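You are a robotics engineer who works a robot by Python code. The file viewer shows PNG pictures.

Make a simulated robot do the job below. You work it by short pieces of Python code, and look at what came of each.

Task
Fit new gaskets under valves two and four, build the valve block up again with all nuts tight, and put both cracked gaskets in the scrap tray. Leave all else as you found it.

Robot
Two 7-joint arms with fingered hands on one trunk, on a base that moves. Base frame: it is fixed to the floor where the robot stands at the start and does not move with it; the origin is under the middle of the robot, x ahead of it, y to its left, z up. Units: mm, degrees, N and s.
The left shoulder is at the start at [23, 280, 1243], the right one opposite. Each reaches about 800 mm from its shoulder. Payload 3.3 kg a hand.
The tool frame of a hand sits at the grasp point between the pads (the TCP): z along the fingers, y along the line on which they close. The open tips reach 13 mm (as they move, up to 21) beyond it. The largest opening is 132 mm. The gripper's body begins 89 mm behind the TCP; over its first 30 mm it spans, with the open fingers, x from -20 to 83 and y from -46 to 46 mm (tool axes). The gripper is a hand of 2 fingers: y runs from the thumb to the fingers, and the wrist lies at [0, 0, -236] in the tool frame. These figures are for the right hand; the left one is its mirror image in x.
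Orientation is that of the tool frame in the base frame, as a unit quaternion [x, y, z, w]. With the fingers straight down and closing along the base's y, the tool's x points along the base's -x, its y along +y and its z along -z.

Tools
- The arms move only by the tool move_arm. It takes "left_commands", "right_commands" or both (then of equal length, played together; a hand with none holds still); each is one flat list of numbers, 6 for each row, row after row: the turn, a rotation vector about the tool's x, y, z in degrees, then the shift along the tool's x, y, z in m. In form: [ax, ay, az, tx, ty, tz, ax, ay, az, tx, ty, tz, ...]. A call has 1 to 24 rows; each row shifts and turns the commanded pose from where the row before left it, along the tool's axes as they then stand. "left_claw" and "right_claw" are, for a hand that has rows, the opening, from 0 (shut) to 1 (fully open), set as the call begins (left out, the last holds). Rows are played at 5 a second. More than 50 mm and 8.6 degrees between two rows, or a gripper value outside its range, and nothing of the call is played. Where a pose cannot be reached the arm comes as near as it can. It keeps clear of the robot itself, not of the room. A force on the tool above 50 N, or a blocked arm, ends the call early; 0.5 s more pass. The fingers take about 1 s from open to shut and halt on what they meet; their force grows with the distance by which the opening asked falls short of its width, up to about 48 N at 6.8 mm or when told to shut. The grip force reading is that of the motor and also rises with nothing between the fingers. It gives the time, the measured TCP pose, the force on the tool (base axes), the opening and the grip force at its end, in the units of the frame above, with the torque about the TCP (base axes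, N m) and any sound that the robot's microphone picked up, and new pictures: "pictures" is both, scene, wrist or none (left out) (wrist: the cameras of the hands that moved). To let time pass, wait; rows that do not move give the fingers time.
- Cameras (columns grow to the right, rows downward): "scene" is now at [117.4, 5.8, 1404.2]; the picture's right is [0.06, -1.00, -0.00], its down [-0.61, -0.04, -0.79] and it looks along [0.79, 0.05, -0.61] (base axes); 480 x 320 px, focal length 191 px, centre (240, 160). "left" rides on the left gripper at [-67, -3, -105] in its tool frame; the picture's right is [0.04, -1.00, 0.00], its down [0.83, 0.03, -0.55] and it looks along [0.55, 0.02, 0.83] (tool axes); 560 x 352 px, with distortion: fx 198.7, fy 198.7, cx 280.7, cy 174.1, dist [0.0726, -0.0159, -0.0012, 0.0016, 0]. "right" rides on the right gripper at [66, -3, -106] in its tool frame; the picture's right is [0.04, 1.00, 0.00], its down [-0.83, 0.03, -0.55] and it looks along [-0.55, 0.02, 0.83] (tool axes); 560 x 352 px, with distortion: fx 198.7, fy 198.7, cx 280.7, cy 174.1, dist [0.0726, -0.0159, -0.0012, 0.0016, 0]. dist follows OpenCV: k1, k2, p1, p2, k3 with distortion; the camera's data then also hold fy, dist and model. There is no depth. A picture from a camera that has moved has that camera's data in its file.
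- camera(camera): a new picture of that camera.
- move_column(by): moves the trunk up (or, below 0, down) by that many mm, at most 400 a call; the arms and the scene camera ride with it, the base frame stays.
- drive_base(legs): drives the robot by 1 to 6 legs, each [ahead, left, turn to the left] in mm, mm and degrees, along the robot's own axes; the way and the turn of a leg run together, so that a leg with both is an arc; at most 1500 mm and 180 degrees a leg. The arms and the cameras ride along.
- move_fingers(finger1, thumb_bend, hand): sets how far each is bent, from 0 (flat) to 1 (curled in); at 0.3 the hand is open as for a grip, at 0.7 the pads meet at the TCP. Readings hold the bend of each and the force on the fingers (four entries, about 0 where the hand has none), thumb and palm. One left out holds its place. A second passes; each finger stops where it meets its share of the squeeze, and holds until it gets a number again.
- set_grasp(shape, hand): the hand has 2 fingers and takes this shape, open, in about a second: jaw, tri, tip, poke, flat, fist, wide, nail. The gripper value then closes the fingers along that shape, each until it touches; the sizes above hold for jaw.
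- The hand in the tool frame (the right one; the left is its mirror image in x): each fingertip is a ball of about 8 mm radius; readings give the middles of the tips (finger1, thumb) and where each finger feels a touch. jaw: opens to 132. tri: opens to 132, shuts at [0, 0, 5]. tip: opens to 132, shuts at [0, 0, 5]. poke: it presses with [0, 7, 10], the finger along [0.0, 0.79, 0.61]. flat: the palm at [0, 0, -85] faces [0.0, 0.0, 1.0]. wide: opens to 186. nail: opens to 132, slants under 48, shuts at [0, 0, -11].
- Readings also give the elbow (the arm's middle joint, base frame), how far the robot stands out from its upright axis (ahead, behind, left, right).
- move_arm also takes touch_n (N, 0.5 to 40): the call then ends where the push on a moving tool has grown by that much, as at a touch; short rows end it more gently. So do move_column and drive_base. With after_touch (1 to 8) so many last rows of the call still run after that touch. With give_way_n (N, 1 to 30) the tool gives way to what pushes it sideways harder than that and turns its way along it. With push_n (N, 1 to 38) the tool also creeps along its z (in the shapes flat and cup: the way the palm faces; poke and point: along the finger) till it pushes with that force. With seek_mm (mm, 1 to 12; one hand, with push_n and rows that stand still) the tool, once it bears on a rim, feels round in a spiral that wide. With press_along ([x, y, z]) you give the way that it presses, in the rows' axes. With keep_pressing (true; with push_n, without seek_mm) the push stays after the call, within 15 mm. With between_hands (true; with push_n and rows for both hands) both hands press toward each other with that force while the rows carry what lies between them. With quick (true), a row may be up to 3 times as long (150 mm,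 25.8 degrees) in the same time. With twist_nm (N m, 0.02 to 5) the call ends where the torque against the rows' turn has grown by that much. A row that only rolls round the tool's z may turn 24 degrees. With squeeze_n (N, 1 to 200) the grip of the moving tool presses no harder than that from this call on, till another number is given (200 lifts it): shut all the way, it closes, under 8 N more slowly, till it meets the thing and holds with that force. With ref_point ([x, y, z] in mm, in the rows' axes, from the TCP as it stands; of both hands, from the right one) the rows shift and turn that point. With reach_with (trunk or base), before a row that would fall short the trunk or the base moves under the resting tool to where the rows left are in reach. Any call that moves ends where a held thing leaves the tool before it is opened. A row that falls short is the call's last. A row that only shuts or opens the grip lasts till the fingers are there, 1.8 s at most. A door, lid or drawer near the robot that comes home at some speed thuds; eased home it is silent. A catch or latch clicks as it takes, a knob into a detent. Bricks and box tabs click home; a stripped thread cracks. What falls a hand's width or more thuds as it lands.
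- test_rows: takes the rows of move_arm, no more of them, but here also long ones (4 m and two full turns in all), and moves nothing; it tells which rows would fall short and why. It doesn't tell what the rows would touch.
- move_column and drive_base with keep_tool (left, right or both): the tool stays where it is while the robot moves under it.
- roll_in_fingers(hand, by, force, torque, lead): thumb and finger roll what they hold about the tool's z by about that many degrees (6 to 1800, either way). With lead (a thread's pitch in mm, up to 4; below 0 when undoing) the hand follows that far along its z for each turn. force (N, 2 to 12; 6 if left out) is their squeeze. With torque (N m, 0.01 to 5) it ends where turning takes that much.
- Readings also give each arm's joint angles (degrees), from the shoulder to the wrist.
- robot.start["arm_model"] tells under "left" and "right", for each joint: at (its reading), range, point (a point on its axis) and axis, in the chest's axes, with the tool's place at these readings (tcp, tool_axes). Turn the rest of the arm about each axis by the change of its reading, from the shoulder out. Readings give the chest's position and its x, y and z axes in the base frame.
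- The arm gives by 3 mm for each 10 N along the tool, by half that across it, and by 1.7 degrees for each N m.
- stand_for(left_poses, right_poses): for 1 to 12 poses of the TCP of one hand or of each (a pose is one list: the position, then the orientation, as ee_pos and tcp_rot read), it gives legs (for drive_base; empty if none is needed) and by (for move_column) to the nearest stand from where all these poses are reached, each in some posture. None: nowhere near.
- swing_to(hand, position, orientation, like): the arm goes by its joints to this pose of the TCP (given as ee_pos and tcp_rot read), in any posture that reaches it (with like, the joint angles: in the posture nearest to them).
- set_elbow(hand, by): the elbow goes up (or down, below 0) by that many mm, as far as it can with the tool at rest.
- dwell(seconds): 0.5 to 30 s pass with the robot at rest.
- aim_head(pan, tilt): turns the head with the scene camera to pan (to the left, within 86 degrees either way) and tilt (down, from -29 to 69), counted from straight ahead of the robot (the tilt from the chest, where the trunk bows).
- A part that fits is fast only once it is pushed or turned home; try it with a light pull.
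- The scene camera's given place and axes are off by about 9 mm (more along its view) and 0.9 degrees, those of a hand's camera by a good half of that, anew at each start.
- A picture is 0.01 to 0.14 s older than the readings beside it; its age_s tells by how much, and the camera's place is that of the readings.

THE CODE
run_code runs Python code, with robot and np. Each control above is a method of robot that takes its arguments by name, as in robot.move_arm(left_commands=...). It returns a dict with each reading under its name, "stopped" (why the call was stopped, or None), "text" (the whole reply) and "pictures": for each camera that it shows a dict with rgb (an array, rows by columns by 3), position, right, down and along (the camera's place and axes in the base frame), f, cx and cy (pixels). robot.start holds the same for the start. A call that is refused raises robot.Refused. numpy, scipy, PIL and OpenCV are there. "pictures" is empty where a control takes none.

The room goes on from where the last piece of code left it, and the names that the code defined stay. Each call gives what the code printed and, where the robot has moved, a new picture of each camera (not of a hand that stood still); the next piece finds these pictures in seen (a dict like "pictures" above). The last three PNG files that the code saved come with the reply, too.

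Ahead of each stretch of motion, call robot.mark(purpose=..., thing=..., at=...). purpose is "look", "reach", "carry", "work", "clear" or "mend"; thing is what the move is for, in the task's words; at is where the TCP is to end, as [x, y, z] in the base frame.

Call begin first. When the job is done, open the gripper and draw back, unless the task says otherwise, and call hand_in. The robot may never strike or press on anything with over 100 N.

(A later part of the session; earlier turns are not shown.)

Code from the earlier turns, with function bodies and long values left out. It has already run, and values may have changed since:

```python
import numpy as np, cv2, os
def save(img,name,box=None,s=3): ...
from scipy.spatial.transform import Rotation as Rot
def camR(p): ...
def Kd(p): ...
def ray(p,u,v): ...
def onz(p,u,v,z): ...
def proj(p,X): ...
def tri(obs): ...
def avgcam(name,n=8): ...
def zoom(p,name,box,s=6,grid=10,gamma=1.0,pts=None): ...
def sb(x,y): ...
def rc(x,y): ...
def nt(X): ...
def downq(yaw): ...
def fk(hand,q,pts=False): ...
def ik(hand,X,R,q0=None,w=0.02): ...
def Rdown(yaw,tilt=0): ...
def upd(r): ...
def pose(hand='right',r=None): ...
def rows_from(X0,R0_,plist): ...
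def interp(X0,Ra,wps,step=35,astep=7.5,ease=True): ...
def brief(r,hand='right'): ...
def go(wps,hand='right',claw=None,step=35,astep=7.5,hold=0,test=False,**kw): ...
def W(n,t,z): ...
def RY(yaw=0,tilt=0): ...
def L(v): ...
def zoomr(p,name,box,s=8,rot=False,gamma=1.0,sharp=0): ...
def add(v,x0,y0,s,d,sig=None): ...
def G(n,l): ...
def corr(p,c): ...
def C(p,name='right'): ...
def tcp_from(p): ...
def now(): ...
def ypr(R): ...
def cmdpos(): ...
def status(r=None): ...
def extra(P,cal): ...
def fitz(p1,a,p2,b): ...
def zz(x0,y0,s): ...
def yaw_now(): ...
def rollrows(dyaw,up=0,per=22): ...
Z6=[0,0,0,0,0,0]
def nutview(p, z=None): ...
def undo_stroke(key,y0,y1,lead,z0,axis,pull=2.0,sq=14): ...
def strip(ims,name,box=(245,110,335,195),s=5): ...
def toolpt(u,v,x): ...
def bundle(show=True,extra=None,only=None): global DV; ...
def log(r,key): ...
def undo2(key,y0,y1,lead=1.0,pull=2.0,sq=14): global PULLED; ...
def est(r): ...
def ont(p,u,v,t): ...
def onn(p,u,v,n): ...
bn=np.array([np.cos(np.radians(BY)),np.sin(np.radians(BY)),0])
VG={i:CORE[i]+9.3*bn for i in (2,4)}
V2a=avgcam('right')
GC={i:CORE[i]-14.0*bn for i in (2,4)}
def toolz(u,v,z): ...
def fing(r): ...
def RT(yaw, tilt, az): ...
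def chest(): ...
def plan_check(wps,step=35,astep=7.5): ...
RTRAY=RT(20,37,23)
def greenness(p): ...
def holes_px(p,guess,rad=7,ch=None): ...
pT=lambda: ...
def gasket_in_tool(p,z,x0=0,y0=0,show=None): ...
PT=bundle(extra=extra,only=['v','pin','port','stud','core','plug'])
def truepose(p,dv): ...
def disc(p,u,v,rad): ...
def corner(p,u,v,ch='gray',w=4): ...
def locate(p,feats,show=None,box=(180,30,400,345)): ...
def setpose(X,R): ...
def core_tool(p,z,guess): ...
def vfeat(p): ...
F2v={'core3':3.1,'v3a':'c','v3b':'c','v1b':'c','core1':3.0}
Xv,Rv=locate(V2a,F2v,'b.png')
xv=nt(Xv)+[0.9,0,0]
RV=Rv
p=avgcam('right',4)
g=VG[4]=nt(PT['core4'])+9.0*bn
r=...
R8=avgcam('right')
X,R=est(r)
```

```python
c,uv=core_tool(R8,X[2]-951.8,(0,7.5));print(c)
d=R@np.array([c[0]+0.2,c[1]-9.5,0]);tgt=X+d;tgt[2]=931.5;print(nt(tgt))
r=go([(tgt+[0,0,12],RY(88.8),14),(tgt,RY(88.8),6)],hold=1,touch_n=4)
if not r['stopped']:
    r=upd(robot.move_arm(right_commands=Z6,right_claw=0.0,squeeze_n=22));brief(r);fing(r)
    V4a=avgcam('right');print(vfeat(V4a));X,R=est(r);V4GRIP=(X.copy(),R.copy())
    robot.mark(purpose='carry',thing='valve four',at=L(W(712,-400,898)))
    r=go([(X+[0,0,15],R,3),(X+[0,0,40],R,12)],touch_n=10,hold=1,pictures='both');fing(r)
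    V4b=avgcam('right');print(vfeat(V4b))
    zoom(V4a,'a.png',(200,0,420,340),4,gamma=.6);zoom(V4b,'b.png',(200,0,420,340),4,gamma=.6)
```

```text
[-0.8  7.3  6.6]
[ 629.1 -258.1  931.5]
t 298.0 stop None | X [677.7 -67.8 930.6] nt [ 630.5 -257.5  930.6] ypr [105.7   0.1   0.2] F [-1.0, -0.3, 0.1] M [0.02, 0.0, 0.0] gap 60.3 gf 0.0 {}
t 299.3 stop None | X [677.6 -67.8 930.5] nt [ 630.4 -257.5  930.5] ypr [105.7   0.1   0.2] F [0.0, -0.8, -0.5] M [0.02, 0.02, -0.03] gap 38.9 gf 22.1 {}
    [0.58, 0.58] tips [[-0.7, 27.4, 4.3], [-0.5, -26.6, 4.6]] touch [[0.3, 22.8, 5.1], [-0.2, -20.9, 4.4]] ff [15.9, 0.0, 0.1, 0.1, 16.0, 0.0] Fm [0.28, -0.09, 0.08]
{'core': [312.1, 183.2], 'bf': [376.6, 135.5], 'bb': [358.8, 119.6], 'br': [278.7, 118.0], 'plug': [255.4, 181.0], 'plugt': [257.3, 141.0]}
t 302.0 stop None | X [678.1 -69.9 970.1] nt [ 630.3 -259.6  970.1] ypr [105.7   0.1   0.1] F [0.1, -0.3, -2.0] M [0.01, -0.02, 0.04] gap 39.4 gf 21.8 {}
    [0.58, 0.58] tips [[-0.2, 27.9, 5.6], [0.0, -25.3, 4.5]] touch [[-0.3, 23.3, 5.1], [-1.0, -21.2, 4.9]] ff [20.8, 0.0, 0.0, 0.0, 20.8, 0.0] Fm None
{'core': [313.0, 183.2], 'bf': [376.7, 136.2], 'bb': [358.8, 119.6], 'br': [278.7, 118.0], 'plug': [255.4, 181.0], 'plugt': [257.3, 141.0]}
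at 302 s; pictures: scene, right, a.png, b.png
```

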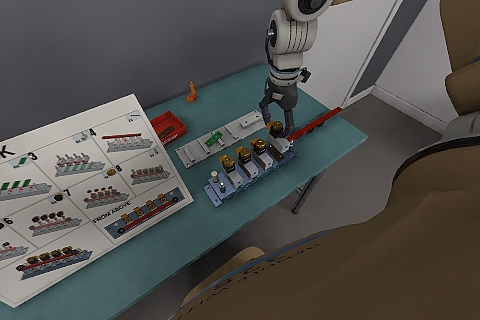

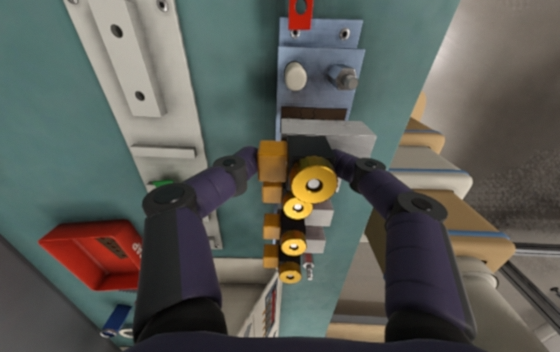

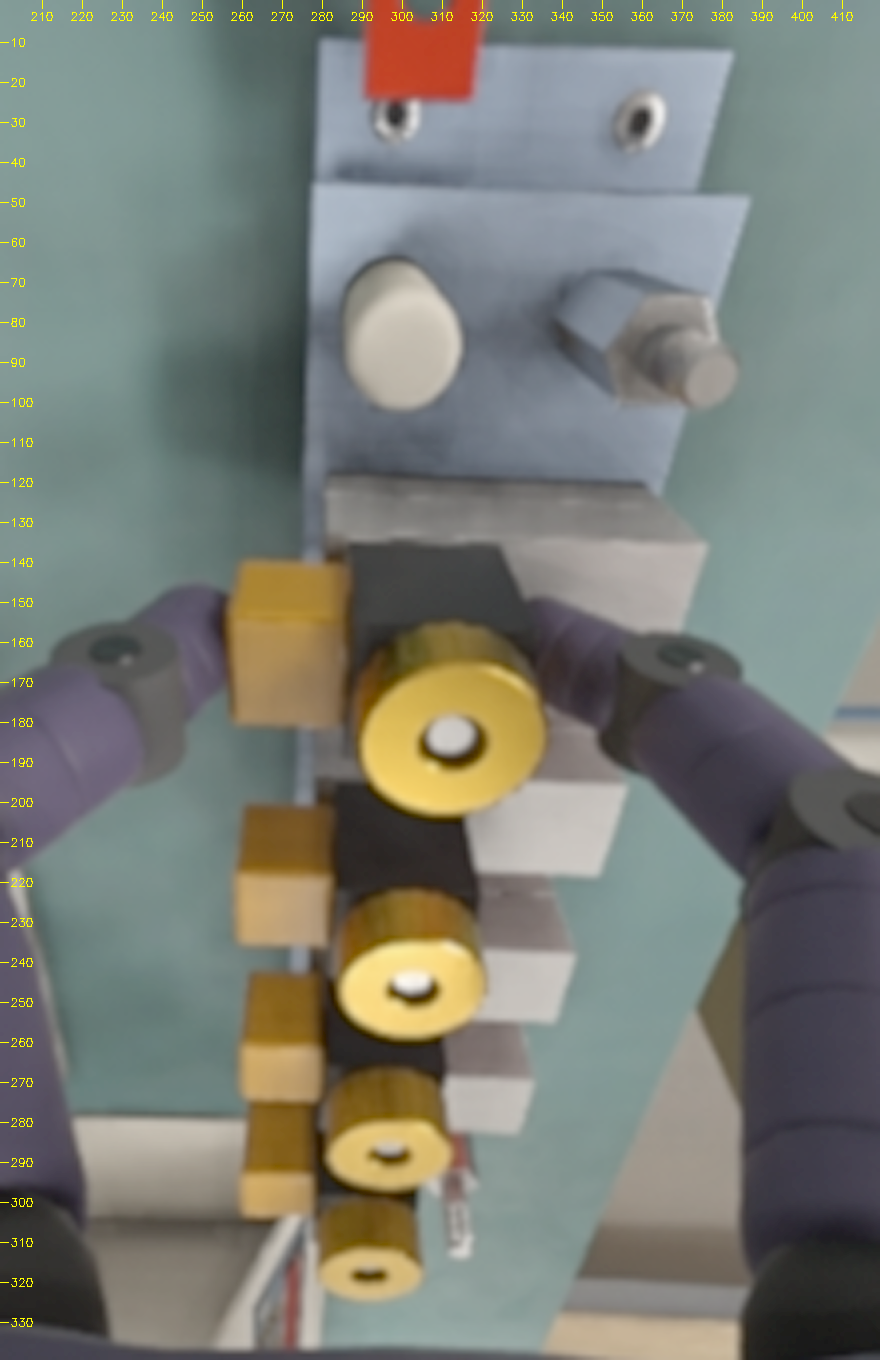

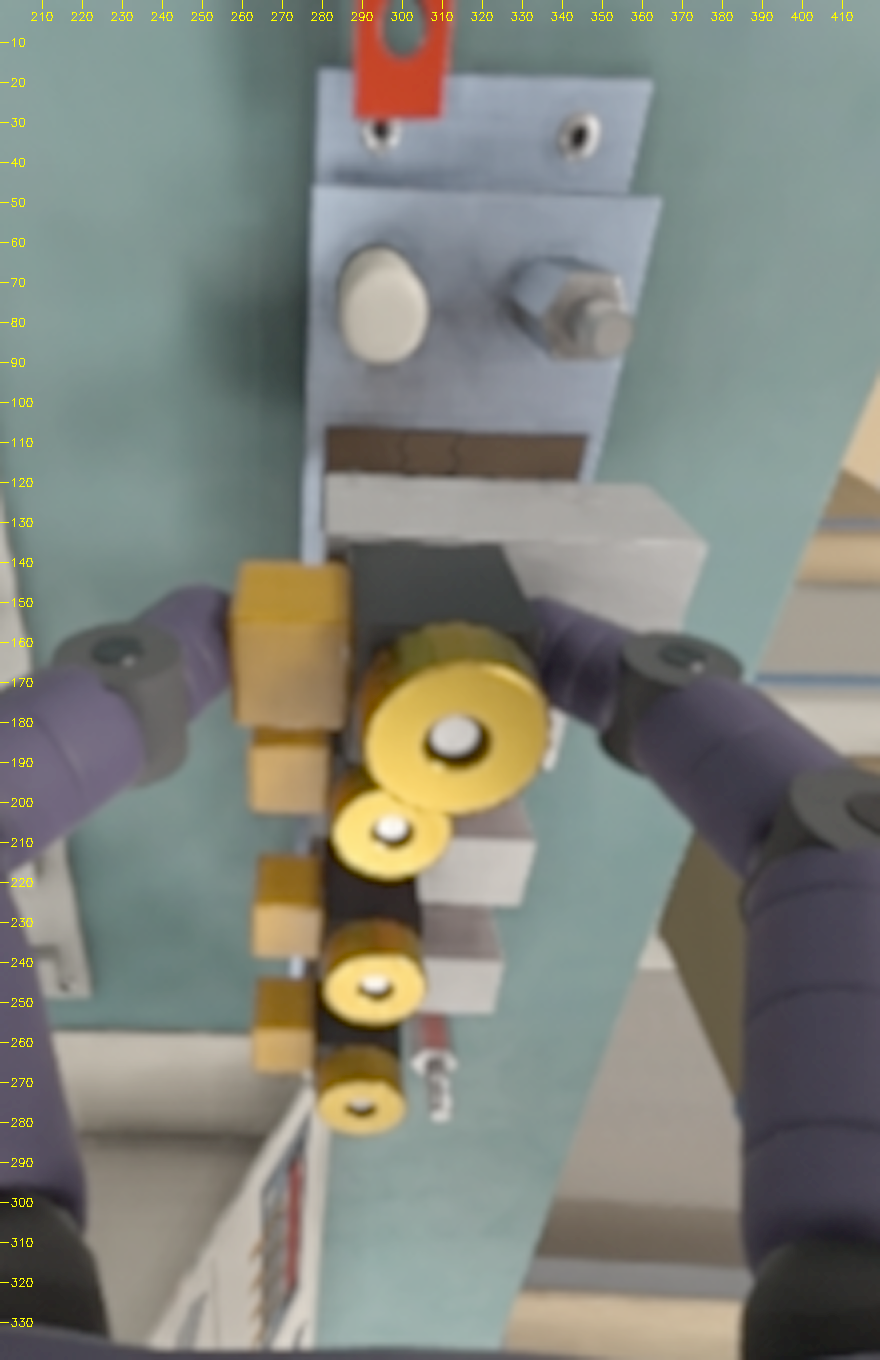

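```python
X,R=est(r);x=nt(X)
r=go([(W(x[0]+8,x[1]-6,1000),RY(89),18),(W(700,-360,998),RY(89)),(W(712,-398,965),RY(89)),(W(712,-400,912),RY(89),22)],step=36,hold=1)
est(r)
r=go([(W(712,-400,903),RY(89),5),(W(712,-400,892),RY(89),2)],touch_n=3.5,pictures='wrist')
X,R=est(r);V4PARK=nt(X);V4c=avgcam('right',4);print(V4PARK,vfeat(V4c))
if r['stopped'] and 895<X[2]<901:
    robot.mark(purpose='clear',thing='valve four',at=L(X+[0,0,70]))
    r=upd(robot.move_arm(right_commands=Z6,right_claw=60/132))
    r=go([(X+[0,0,70],R)],step=24)
    g=GC[4]=np.array([605.6,-257.0,883.])
    robot.mark(purpose='reach',thing='cracked gasket of valve four',at=L(W(g[0],g[1],884)))
    r=upd(robot.set_grasp(shape='nail',hand='right'));est(r)
    r=go([(W(660,-330,985),RY(88.9)),(W(g[0]+4,g[1]-8,978),RY(88.9)),(W(g[0],g[1],955),RY(88.9),15),(W(g[0],g[1],915),RY(88.9),15)],step=32,hold=3,claw=59.5/132,pictures='both');fing(r)
    G4a=avgcam('right');zoom(G4a,'a.png',(200,0,420,340),4,gamma=.6,pts=proj(C(G4a),[W(g[0],g[1],883)]))
```

```text
t 305.1 stop None | X [ 794.8 -180.1  912.7] nt [ 710.9 -398.4  912.7] ypr [105.3   0.1  -0.2] F [-0.4, -0.9, -1.1] M [-0.03, -0.03, -0.01] gap 39.4 gf 22.3 {}
t 307.2 stop stopped in row 8 (right hand): the force on the tool changed by as much as was asked; the commanded pose now lies on the row's line, as far along as the tool got | X [ 798.4 -180.7  898.1] nt [ 714.2 -400.   898.1] ypr [105.3   0.1   0.1] F [0.4, -0.4, -0.4] M [-0.04, 0.03, -0.02] gap 38.8 gf 22.0 {}
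[ 713.8 -399.7  898.3] {'core': [312.3, 183.6], 'bf': [374.0, 134.8], 'bb': [358.8, 119.6], 'br': [278.7, 118.0], 'plug': [255.4, 181.0], 'plugt': [257.3, 141.0]}
t 309.6 stop None | X [ 796.9 -179.5  967. ] nt [ 713.1 -398.4  967. ] ypr [105.3  -0.1  -0.2] F [0.2, 0.3, 0.6] M [-0.01, -0.01, -0.01] gap 59.6 gf 0.2 {}
t 313.9 stop None | X [653.3 -77.6 916.8] nt [ 604.4 -260.   916.8] ypr [105.8   0.2  -0.1] F [0.1, 0.1, 0.4] M [-0.01, 0.02, -0.01] gap 58.0 gf 0.1 {}
    [0.54, 0.4] tips [[-0.4, 38.5, -3.2], [0.8, -37.9, -3.5]] touch None ff [0.0, 0.0, 0.0, 0.1, 0.0, 0.0] Fm [0.05, 0.21, -0.08]
at 314 s; pictures: scene, right, a.png
```

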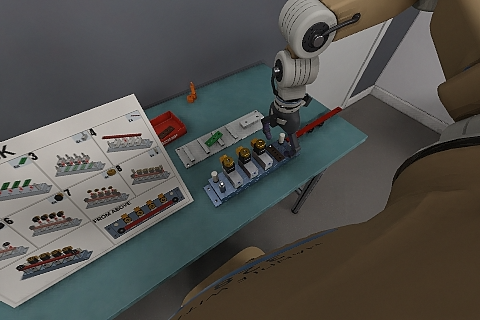

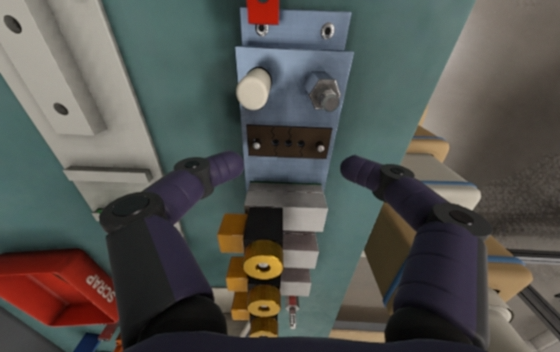

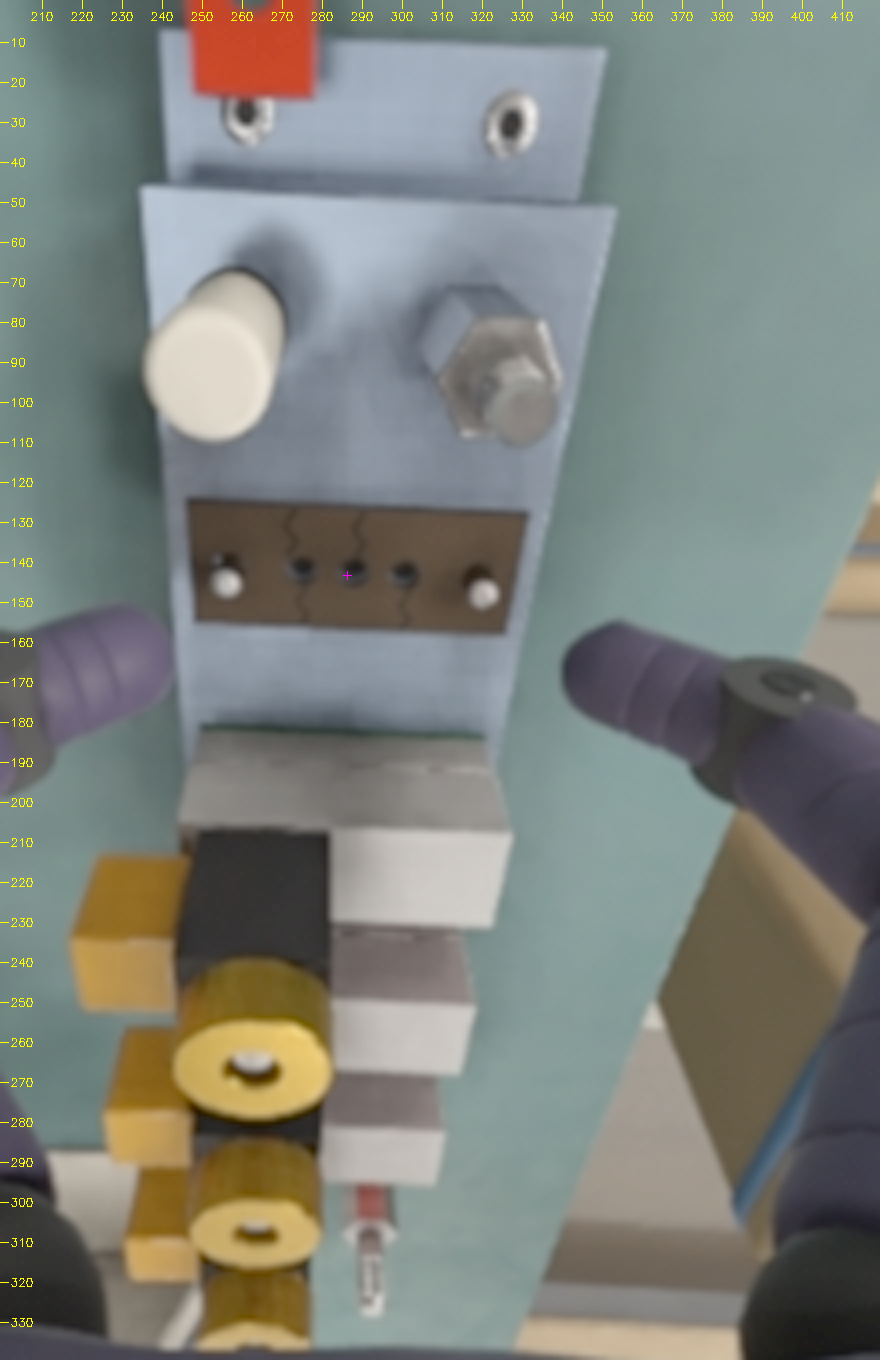

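```python
z4_=zz(200,0,4)
X,R=est(r);c=toolz(*z4_(354,572),X[2]-882.5);print(c,toolz(*z4_(226,583),X[2]-890),toolz(*z4_(483,593),X[2]-890))
tgt=X+R@np.array([c[0]-0.3,c[1]+0.2,0]);tgt[2]=889.5;print(nt(tgt))
r=go([(tgt,RY(88.9))],step=9,hold=3,claw=56.4/132,pictures='wrist');fing(r)
X,R=est(r);p=avgcam('right',4);zoom(p,'a.png',(200,100,380,220),7,gamma=.6)
```

```text
[-1.5 -1.1 34.6] [ -1.4 -25.1  27.1] [-1.4 22.7 27.1]
[ 604.7 -257.8  889.5]
t 315.4 stop None | X [654.3 -73.1 887.6] nt [ 606.6 -255.9  887.6] ypr [105.3  -0.    0.2] F [-0.1, -0.5, 0.0] M [-0.02, 0.0, -0.01] gap 56.8 gf 0.1 {}
    [0.55, 0.4] tips [[0.1, 36.5, -5.1], [0.1, -37.0, -6.2]] touch None ff [0.0, 0.0, 0.1, 0.0, 0.1, 0.0] Fm [0.0, -0.04, 0.13]
at 315 s; pictures: scene, right, a.png
```

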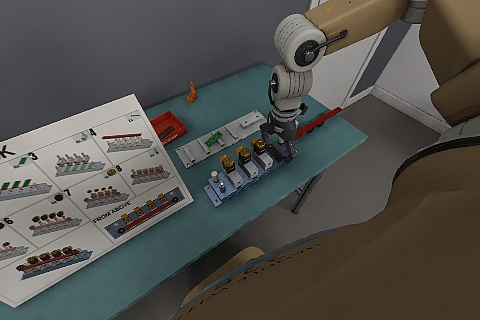

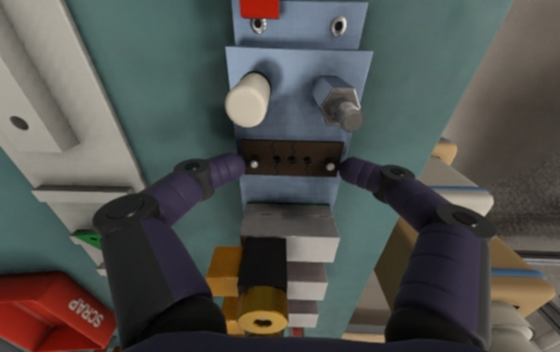

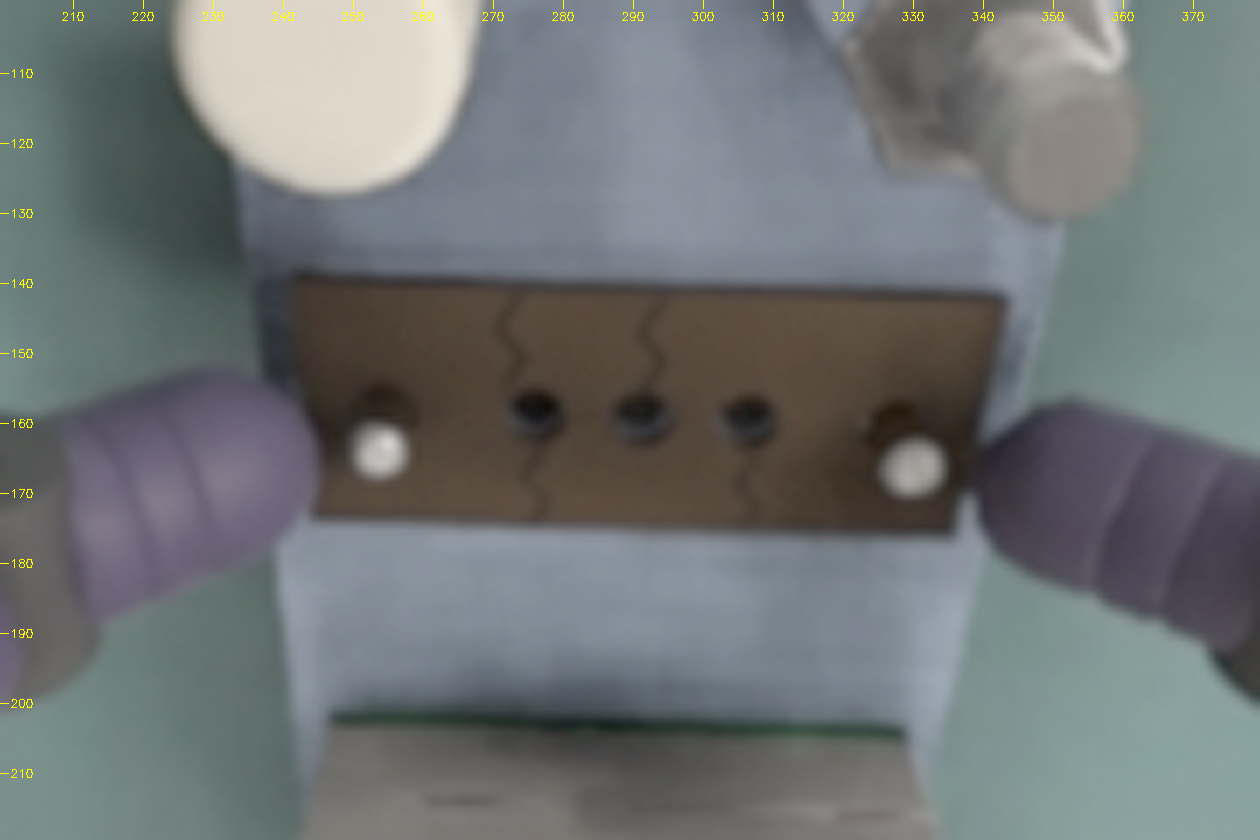

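```python
robot.mark(purpose='work',thing='cracked gasket of valve four (pinch)',at=L(W(g[0],g[1],882)))
r=upd(robot.move_arm(right_commands=[0,0,0,0,.0002,.0015]+[0,0,0,0,0,.0015]*5,touch_n=3));brief(r);fing(r)
r=upd(robot.move_arm(right_commands=Z6*5,push_n=10));brief(r);fing(r)
tt=r.get('right_touch')
if tt and None not in tt and all(32.3<abs(a[1])<37 for a in tt):
    r=upd(robot.move_arm(right_commands=Z6*6,right_claw=50/132,squeeze_n=12,push_n=10));brief(r);fing(r)
    robot.mark(purpose='carry',thing='cracked gasket of valve four',at=L(W(912,-23,888)))
    r=upd(robot.move_arm(right_commands=[0,0,0,0,0,-.001]*7+Z6,pictures='wrist'));brief(r);fing(r)
GREF4=avgcam('right');zoom(GREF4,'a.png',(200,100,380,220),7,gamma=.6);zoom(GREF4,'b.png',(200,0,420,340),4,gamma=.6)
```

```text
t 317.0 stop stopped in row 6 (right hand): the force on the tool changed by as much as was asked; the commanded pose now lies on the row's line, as far along as the tool got | X [653.4 -74.2 884.3] nt [ 605.4 -256.7  884.3] ypr [105.3   0.1   0.1] F [0.4, -0.9, 1.4] M [0.0, -0.05, -0.02] gap 56.7 gf 0.0 {}
    [0.55, 0.4] tips [[0.1, 36.5, -5.1], [0.1, -37.0, -6.2]] touch [None, [-0.5, -36.8, 3.6]] ff [0.0, 0.0, 0.0, 0.0, 1.1, 0.1] Fm None
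t 318.2 stop None | X [653.1 -74.1 882.3] nt [ 605.2 -256.5  882.3] ypr [105.1   0.1  -0.2] F [1.3, -1.5, 10.5] M [0.02, -0.1, -0.01] gap 55.9 gf 0.1 {}
    [0.55, 0.4] tips [[-0.3, 37.1, -5.7], [0.1, -37.0, -6.2]] touch [[-0.1, 34.1, 2.8], [-0.3, -35.1, 4.2]] ff [3.2, 0.0, 0.1, 0.1, 6.6, 0.1] Fm [0.62, -0.84, 7.72]
t 320.0 stop None | X [654.5 -74.4 881.2] nt [ 606.4 -257.2  881.2] ypr [105.3  -0.    0.2] F [-0.3, -0.4, 9.7] M [0.01, -0.02, -0.03] gap 53.1 gf 12.2 {}
    [0.56, 0.4] tips [[0.2, 34.8, -8.3], [0.6, -35.8, -8.8]] touch [[-0.3, 31.6, 0.7], [-0.5, -31.2, 0.1]] ff [12.8, 0.0, 0.0, 0.0, 13.7, 0.0] Fm [0.1, -0.3, 9.09]
t 321.7 stop None | X [653.7 -73.6 885.9] nt [ 605.9 -256.2  885.9] ypr [105.3   0.    0.3] F [0.6, 0.1, -0.4] M [0.0, -0.04, 0.01] gap 53.2 gf 12.3 {}
    [0.56, 0.4] tips [[0.1, 33.6, -7.3], [0.6, -35.8, -8.8]] touch [[0.3, 31.9, 1.3], [-0.2, -31.8, 0.7]] ff [10.1, 0.0, 0.1, 0.1, 10.7, 0.0] Fm None
at 322 s; pictures: scene, right, a.png, b.png
```

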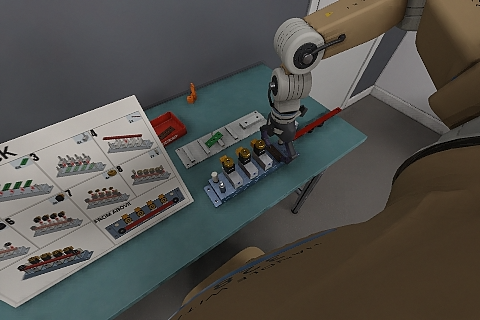

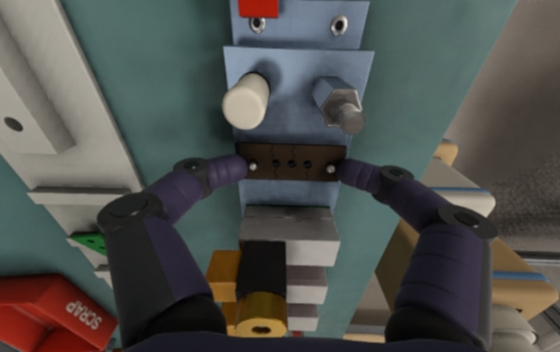

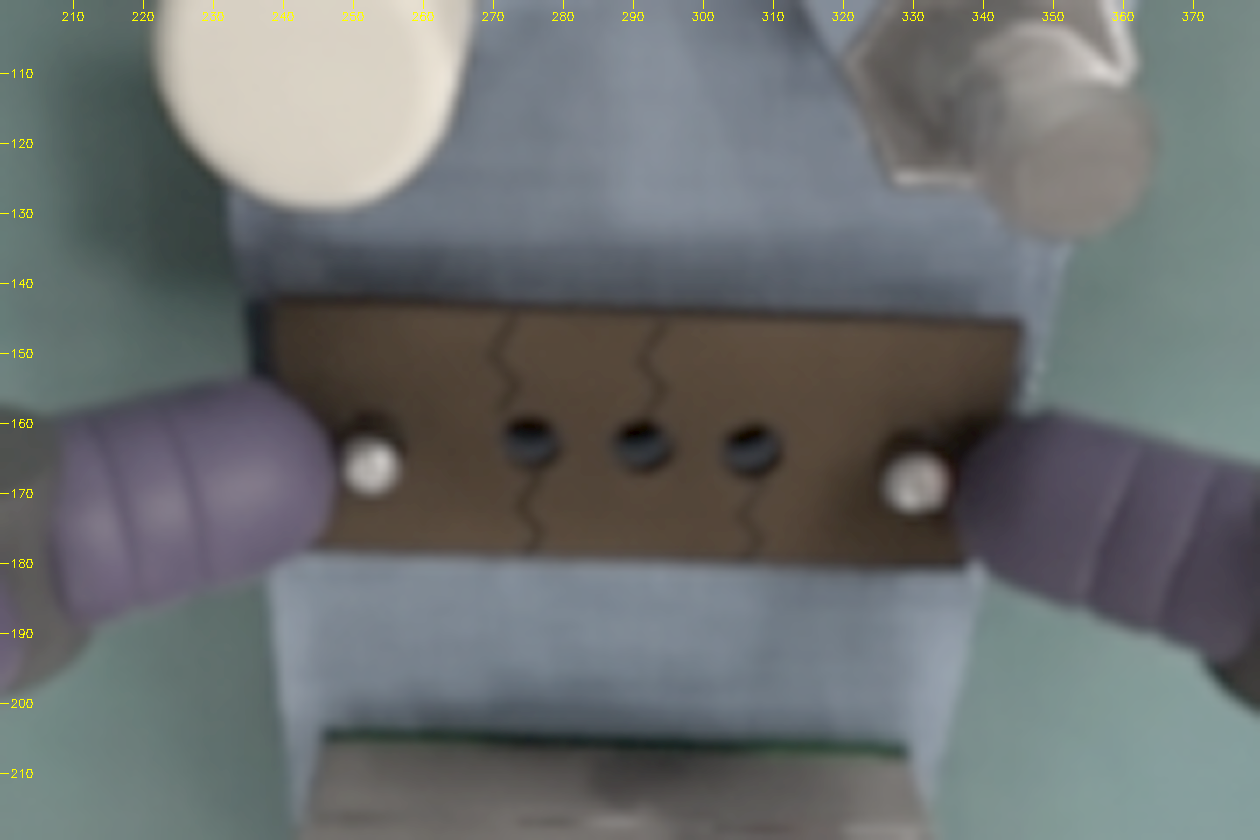

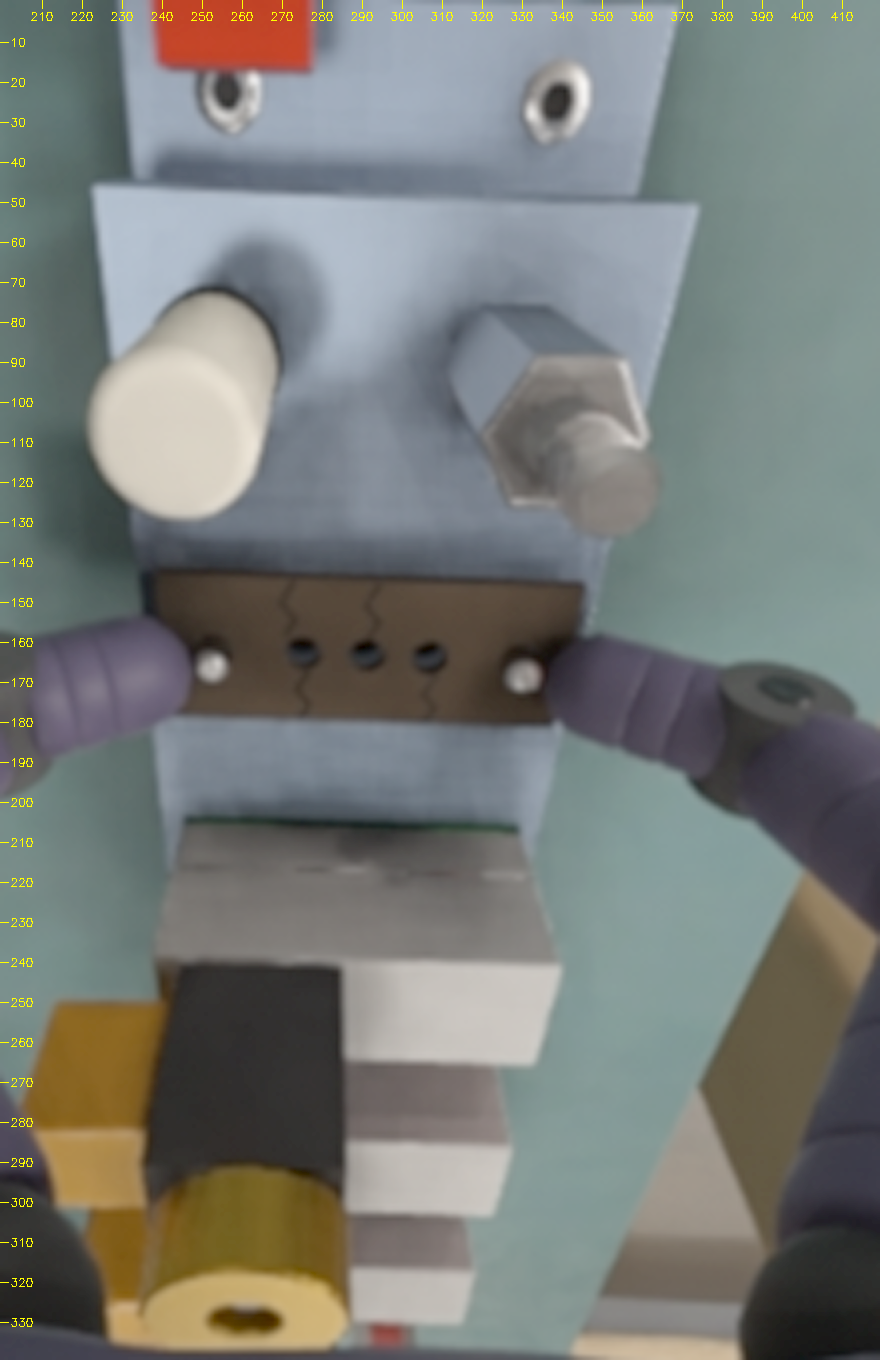

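```python
r=upd(robot.move_arm(right_commands=[0,0,0,0,0,-.002]*5+[0,0,0,0,0,-.007]*2,touch_n=6));brief(r);fing(r)
X,R=est(r);x=nt(X)
if r['right_finger_force']>8 and not r['stopped']:
    path=[(W(x[0],x[1],982),RY(89),25),(W(750,-175,990),RT(55,14,23)),(W(880,-55,950),RT(24,34,23)),(W(910,-28,905),RTRAY,20)]
    r=go(path,step=40,astep=8.4,hold=1,pictures='wrist');fing(r)
    est(r)
    r=go([(W(914,-23,888),RTRAY)],step=8,touch_n=4,pictures='both')
```

```text
t 323.6 stop None | X [654.4 -73.4 910.2] nt [ 606.6 -256.2  910.2] ypr [105.3  -0.    0.2] F [0.2, -0.5, 0.1] M [-0.02, 0.02, 0.01] gap 53.3 gf 12.3 {}
    [0.57, 0.4] tips [[0.1, 33.6, -7.3], [0.6, -35.8, -8.8]] touch [[-0.1, 32.6, 0.8], [0.2, -32.1, 0.3]] ff [10.1, 0.0, 0.1, 0.0, 10.1, 0.0] Fm None
t 328.0 stop None | X [879.5 231.8 901.1] nt [909.1 -27.5 901.1] ypr [ 36.2 -36.6   2.4] F [-0.2, 0.3, 0.3] M [0.0, 0.03, 0.0] gap 53.3 gf 12.1 {}
    [0.57, 0.4] tips [[0.1, 33.6, -7.3], [0.6, -35.8, -8.8]] touch [[0.2, 31.9, 1.5], [0.8, -32.5, 2.2]] ff [9.3, 0.0, 0.0, 0.0, 9.4, 0.1] Fm None
t 329.0 stop None | X [883.4 237.4 887.7] nt [914.4 -23.3 887.7] ypr [ 35.7 -36.9   1.9] F [0.1, 0.5, 0.5] M [-0.03, 0.02, -0.01] gap 53.3 gf 12.2 {}
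at 329 s; pictures: scene, right
```

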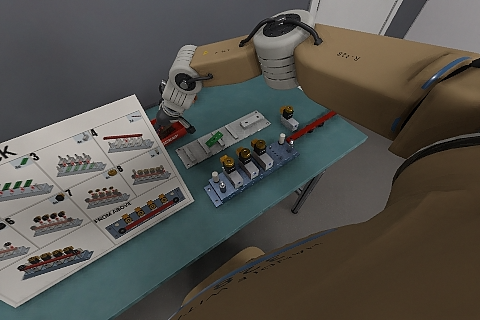

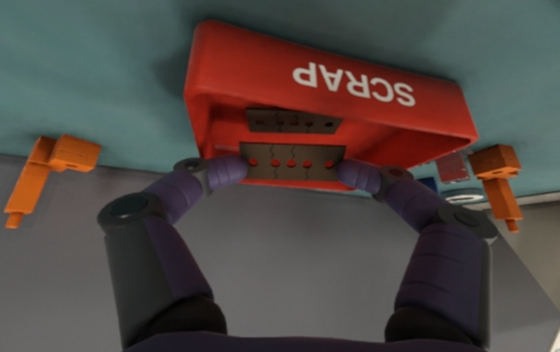

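```python
robot.mark(purpose='clear',thing='cracked gasket of valve four',at=L(W(880,-55,950)))
r=upd(robot.move_arm(right_commands=Z6*2,right_claw=62/132));est(r)
r=go([(W(905,-30,915),RTRAY,15),(W(880,-55,950),RT(24,34,23))],step=25,pictures='wrist')
T3=avgcam('right',4);zoom(T3,'b.png',(200,0,460,200),4,gamma=.7,grid=20)
P1=np.array([PT[f'g1_{i}'] for i in range(5)]);gc=P1.mean(0);ax=P1[4]-P1[0];ax/=np.linalg.norm(ax)
xt=-ax;yt=np.cross([0,0,-1],xt);yt/=np.linalg.norm(yt);zt=np.cross(xt,yt);RG1=np.array([xt,yt,zt]).T
print(nt(gc),ypr(RG1),nt(xt*100),nt(yt*100),nt(zt*100))
hov=gc-zt*42
robot.mark(purpose='reach',thing='new gasket for valve four',at=L(gc-zt*5))
r=upd(robot.set_grasp(shape='tip',hand='right'));est(r)
path=[(W(800,-115,945),Rot.from_matrix([RT(24,34,23),RG1]).mean([.25,.75]).as_matrix()),(hov,RG1)]
plan_check(path,35,8.4);go(path,astep=8.4,test=True)
```

```text
t 331.6 stop None | X [859.1 197.4 949.6] nt [879.8 -54.7 949.6] ypr [ 40.5 -34.1  -0.3] F [0.0, 0.0, 0.9] M [-0.02, 0.0, 0.0] gap 61.8 gf 0.2 {}
[ 780.7 -139.2  864.7] [98.3 12.3  0. ] [ 14.1 -96.7  21.3] [-99.  -14.5  -0. ] [  3.1 -21.1 -97.7]
[870. -61. 950.] err 0.0 q [  96.   19. -108.   72.  -49.   -5.   24.] wrist [ 761. -113. 1153.] j5 [ 734. -132. 1216.] elb [ 590. -265. 1259.]
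[862. -68. 949.] err 0.0 q [  98.   18. -110.   70.  -51.   -0.   18.] wrist [ 766. -117. 1160.] j5 [ 737. -131. 1223.] elb [ 591. -261. 1267.]
[853. -75. 949.] err 0.0 q [  99.   16. -112.   68.  -53.    4.   12.] wrist [ 770. -119. 1166.] j5 [ 741. -129. 1229.] elb [ 592. -254. 1274.]
[844. -82. 948.] err 0.0 q [ 101.   15. -115.   66.  -55.    9.    5.] wrist [ 774. -119. 1171.] j5 [ 744. -124. 1235.] elb [ 592. -246. 1281.]
[835. -88. 947.] err 0.0 q [ 102.   13. -118.   64.  -57.   13.   -1.] wrist [ 777. -118. 1175.] j5 [ 746. -117. 1239.] elb [ 593. -236. 1287.]
[826. -95. 947.] err 0.0 q [ 103.   10. -121.   62.  -59.   17.   -7.] wrist [ 779. -115. 1178.] j5 [ 748. -109. 1241.] elb [ 593. -225. 1292.]
[ 818. -102.  946.] err 0.0 q [ 104.    8. -124.   60.  -60.   21.  -13.] wrist [ 781. -111. 1180.] j5 [ 749.  -99. 1242.] elb [ 594. -212. 1296.]
[ 809. -108.  946.] err 0.0 q [ 105.    5. -128.   59.  -61.   25.  -19.] wrist [ 781. -105. 1180.] j5 [ 749.  -89. 1241.] elb [ 593. -200. 1299.]
[ 800. -115.  945.] err 0.0 q [ 106.    2. -131.   58.  -63.   28.  -25.] wrist [ 780.  -99. 1180.] j5 [ 747.  -77. 1239.] elb [ 593. -188. 1302.]
[ 793. -120.  932.] err 0.0 q [ 105.    0. -134.   57.  -62.   28.  -29.] wrist [ 778.  -93. 1166.] j5 [ 746.  -69. 1224.] elb [ 593. -177. 1295.]
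[ 786. -125.  919.] err 0.0 q [ 104.   -2. -137.   57.  -62.   29.  -32.] wrist [ 776.  -87. 1152.] j5 [ 743.  -60. 1209.] elb [ 594. -167. 1288.]
[ 779. -130.  906.] err 0.0 q [ 102.   -4. -140.   56.  -62.   29.  -36.] wrist [ 772.  -80. 1137.] j5 [ 739.  -52. 1193.] elb [ 594. -157. 1280.]
12 every row is in reach
right fingertips at the last pose, as now bent (base frame): [[718.0, 64.0, 901.0], [852.0, 127.0, 900.0]]
at 333 s; pictures: scene, right, b.png
```

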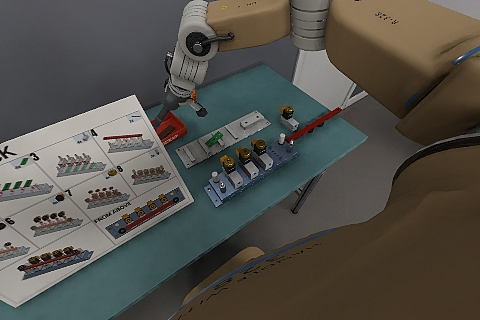

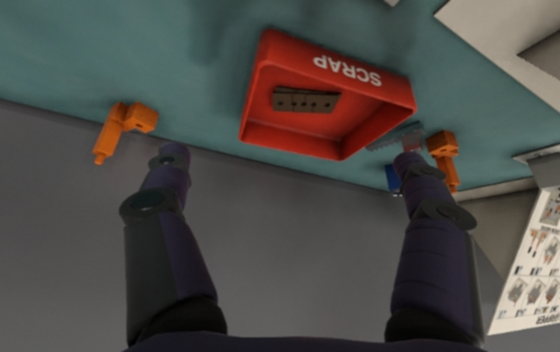

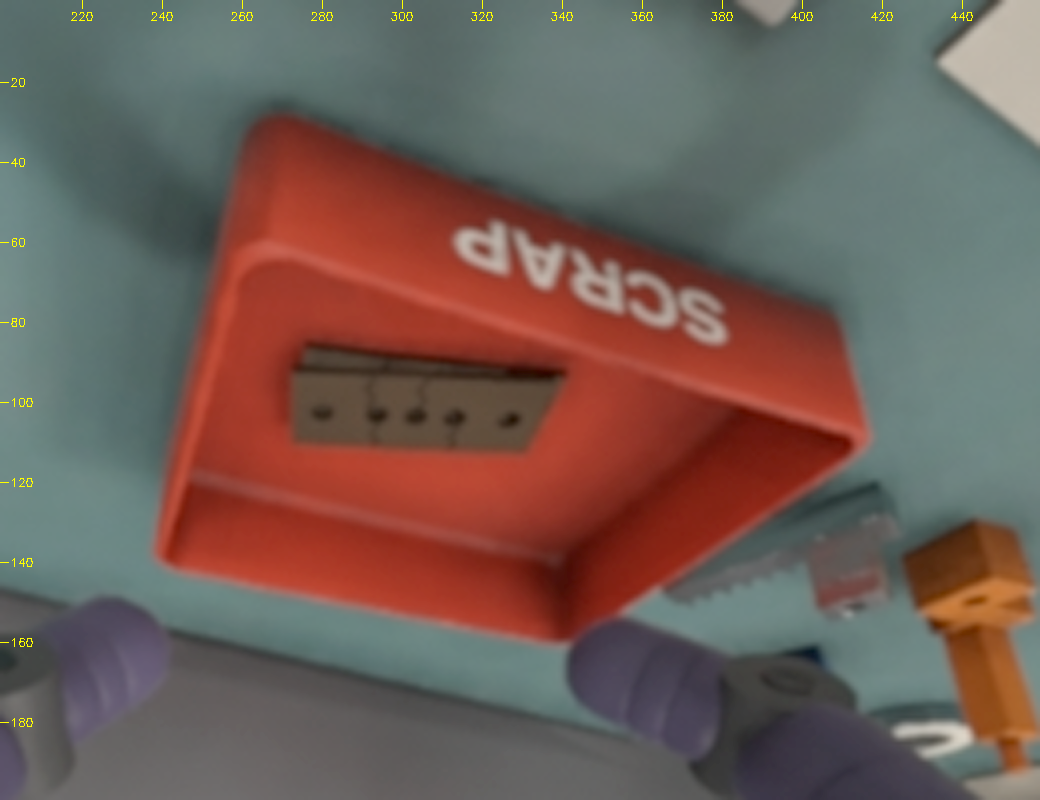

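```python
path=[(W(805,-125,945),Rot.from_matrix([RT(24,34,23),RG1]).mean([.25,.75]).as_matrix()),(gc-zt*32,RG1,16)]
r=go(path,astep=8.4,hold=2,claw=40/132,pictures='both');fing(r)
X,R=est(r);N2=avgcam('right')
h=holes_px(N2,proj(C(N2),P1),4)
zoom(N2,'a.png',(220,70,370,220),8,gamma=.6,pts=list(h)+list(proj(C(N2),P1)))
print(R.T@(gc-X),[toolz(u,v,(R.T@(gc-X))[2]) for u,v in h])
```

```text
t 335.6 stop None | X [785.4  94.2 897.2] nt [ 779.8 -132.7  897.2] ypr [115.1  12.3   0.5] F [0.0, 0.0, -0.9] M [0.0, -0.03, -0.03] gap 39.2 gf 0.0 {}
    [0.58, 0.58] tips [[0.2, 28.4, 5.3], [-0.2, -28.8, 5.6]] touch None ff [0.0, 0.0, 0.0, 0.0, 0.0, 0.0] Fm [-0.14, -0.32, -0.03]
[-0.2 -0.2 33. ] [array([23.9,  0.3, 33. ]), array([ 9.9, -0.1, 33. ]), array([-0.2,  0.3, 33. ]), array([-10.2,   0.1,  33. ]), array([-24.,  -0.,  33.])]
at 336 s; pictures: scene, right, a.png
```

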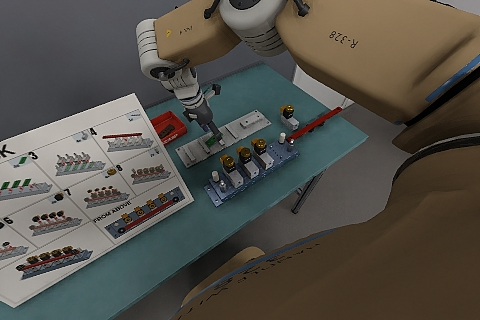

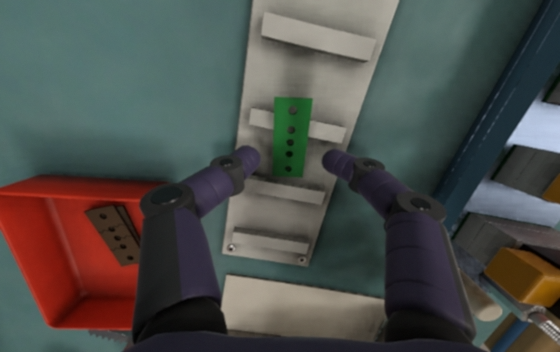

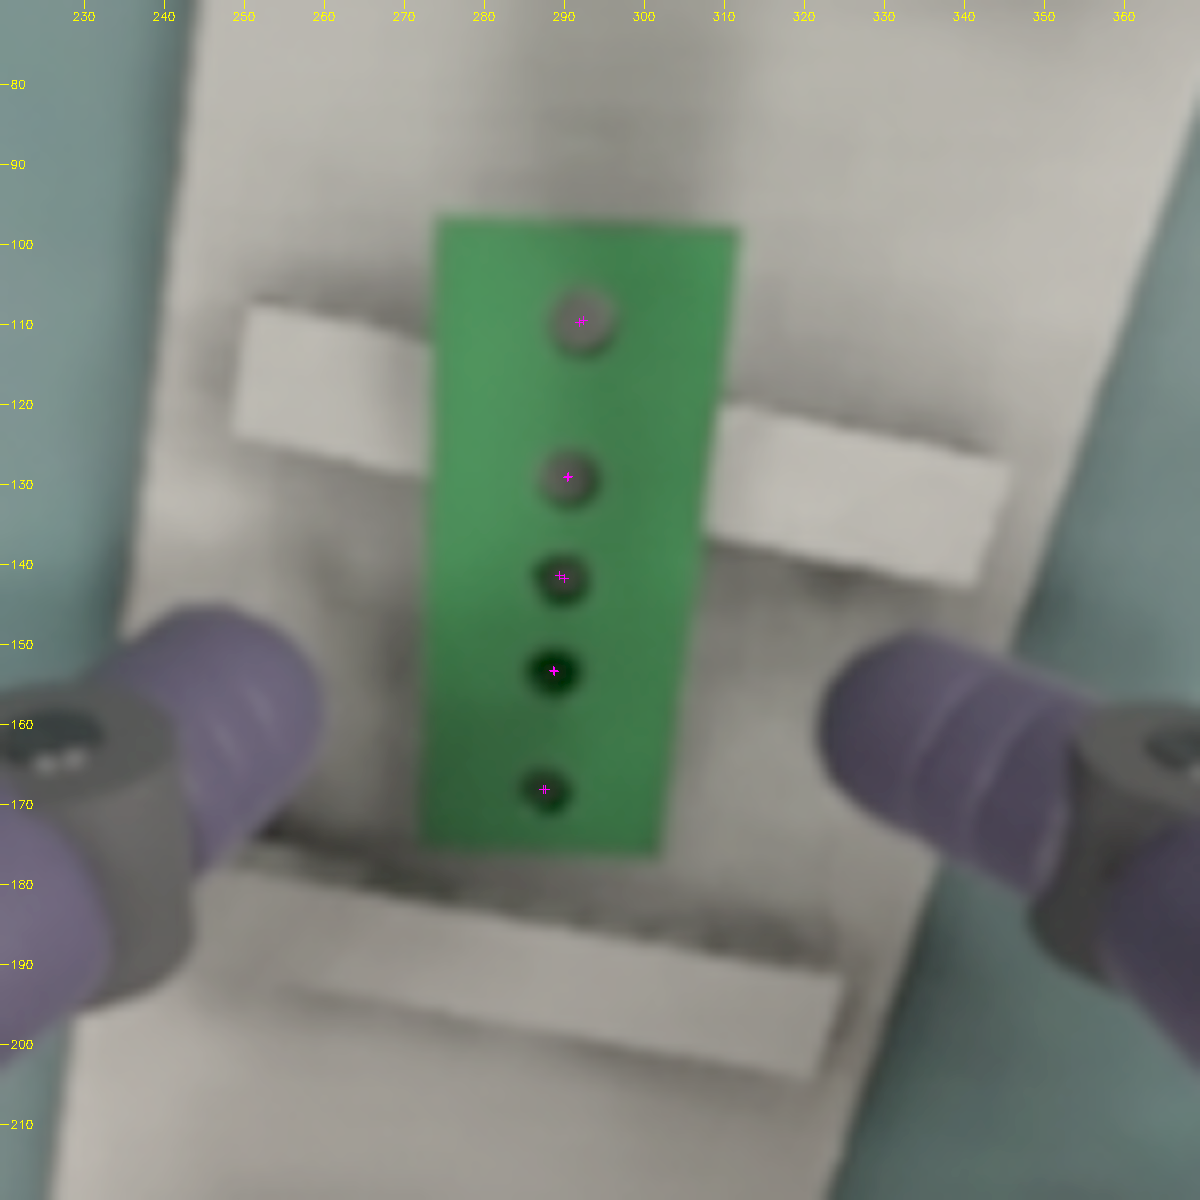

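```python
r=upd(robot.move_arm(right_commands=[0,0,0,-.0026,0,.010,0,0,0,0,0,.008,0,0,0,0,0,.005,0,0,0,0,0,.003,0,0,0,0,0,.002]+Z6,right_claw=36/132,touch_n=3,pictures='wrist'));brief(r);fing(r)
X,R=est(r);print(R.T@(gc-X))
p=avgcam('right',4);zoom(p,'a.png',(220,90,370,230),7,gamma=.6)
HX=np.array([24,10,0,-10,-24.])
def gasket_x(p,z,x0,y0=0):
    h=holes_px(p,proj(pT(),[[x0+x,y0,z] for x in HX]),4)
    best=None
    for zz_ in np.arange(z-8,z+8,.25):
        P=np.array([toolz(u,v,zz_) for u,v in h]);A=np.polyfit(HX,P[:,0],1);B=np.polyfit(HX,P[:,1],1)
        if best is None or abs(A[0]-1)<best[0]: best=(abs(A[0]-1),zz_,A[1],B[1],np.degrees(B[0]))
    print('  gasket z %.1f x %.2f y %.2f turn %.2f'%best[1:],h.round(1).tolist());return best[1:],h
gasket_x(p,5,2.4)
```

```text
t 337.6 stop stopped in row 6 (right hand): the force on the tool changed by as much as was asked; the commanded pose now lies on the row's line, as far along as the tool got | X [788.   93.4 871.3] nt [ 782.1 -134.3  871.3] ypr [114.9  12.3   0.5] F [-0.1, 2.1, 0.9] M [0.01, 0.0, -0.05] gap 37.3 gf 0.1 {}
    [0.59, 0.59] tips [[-0.1, 25.9, 5.3], [0.1, -26.9, 5.8]] touch [[5.5, 26.7, 9.6], None] ff [1.4, 0.1, 0.0, 0.1, 0.0, 0.0] Fm None
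[3.3 1.5 7.8]
  gasket z -3.0 x 7.33 y 0.13 turn -0.85 [[295.5, 115.6], [293.2, 138.0], [292.9, 152.2], [291.2, 165.5], [290.1, 194.9]]
at 338 s; pictures: scene, right, a.png
```

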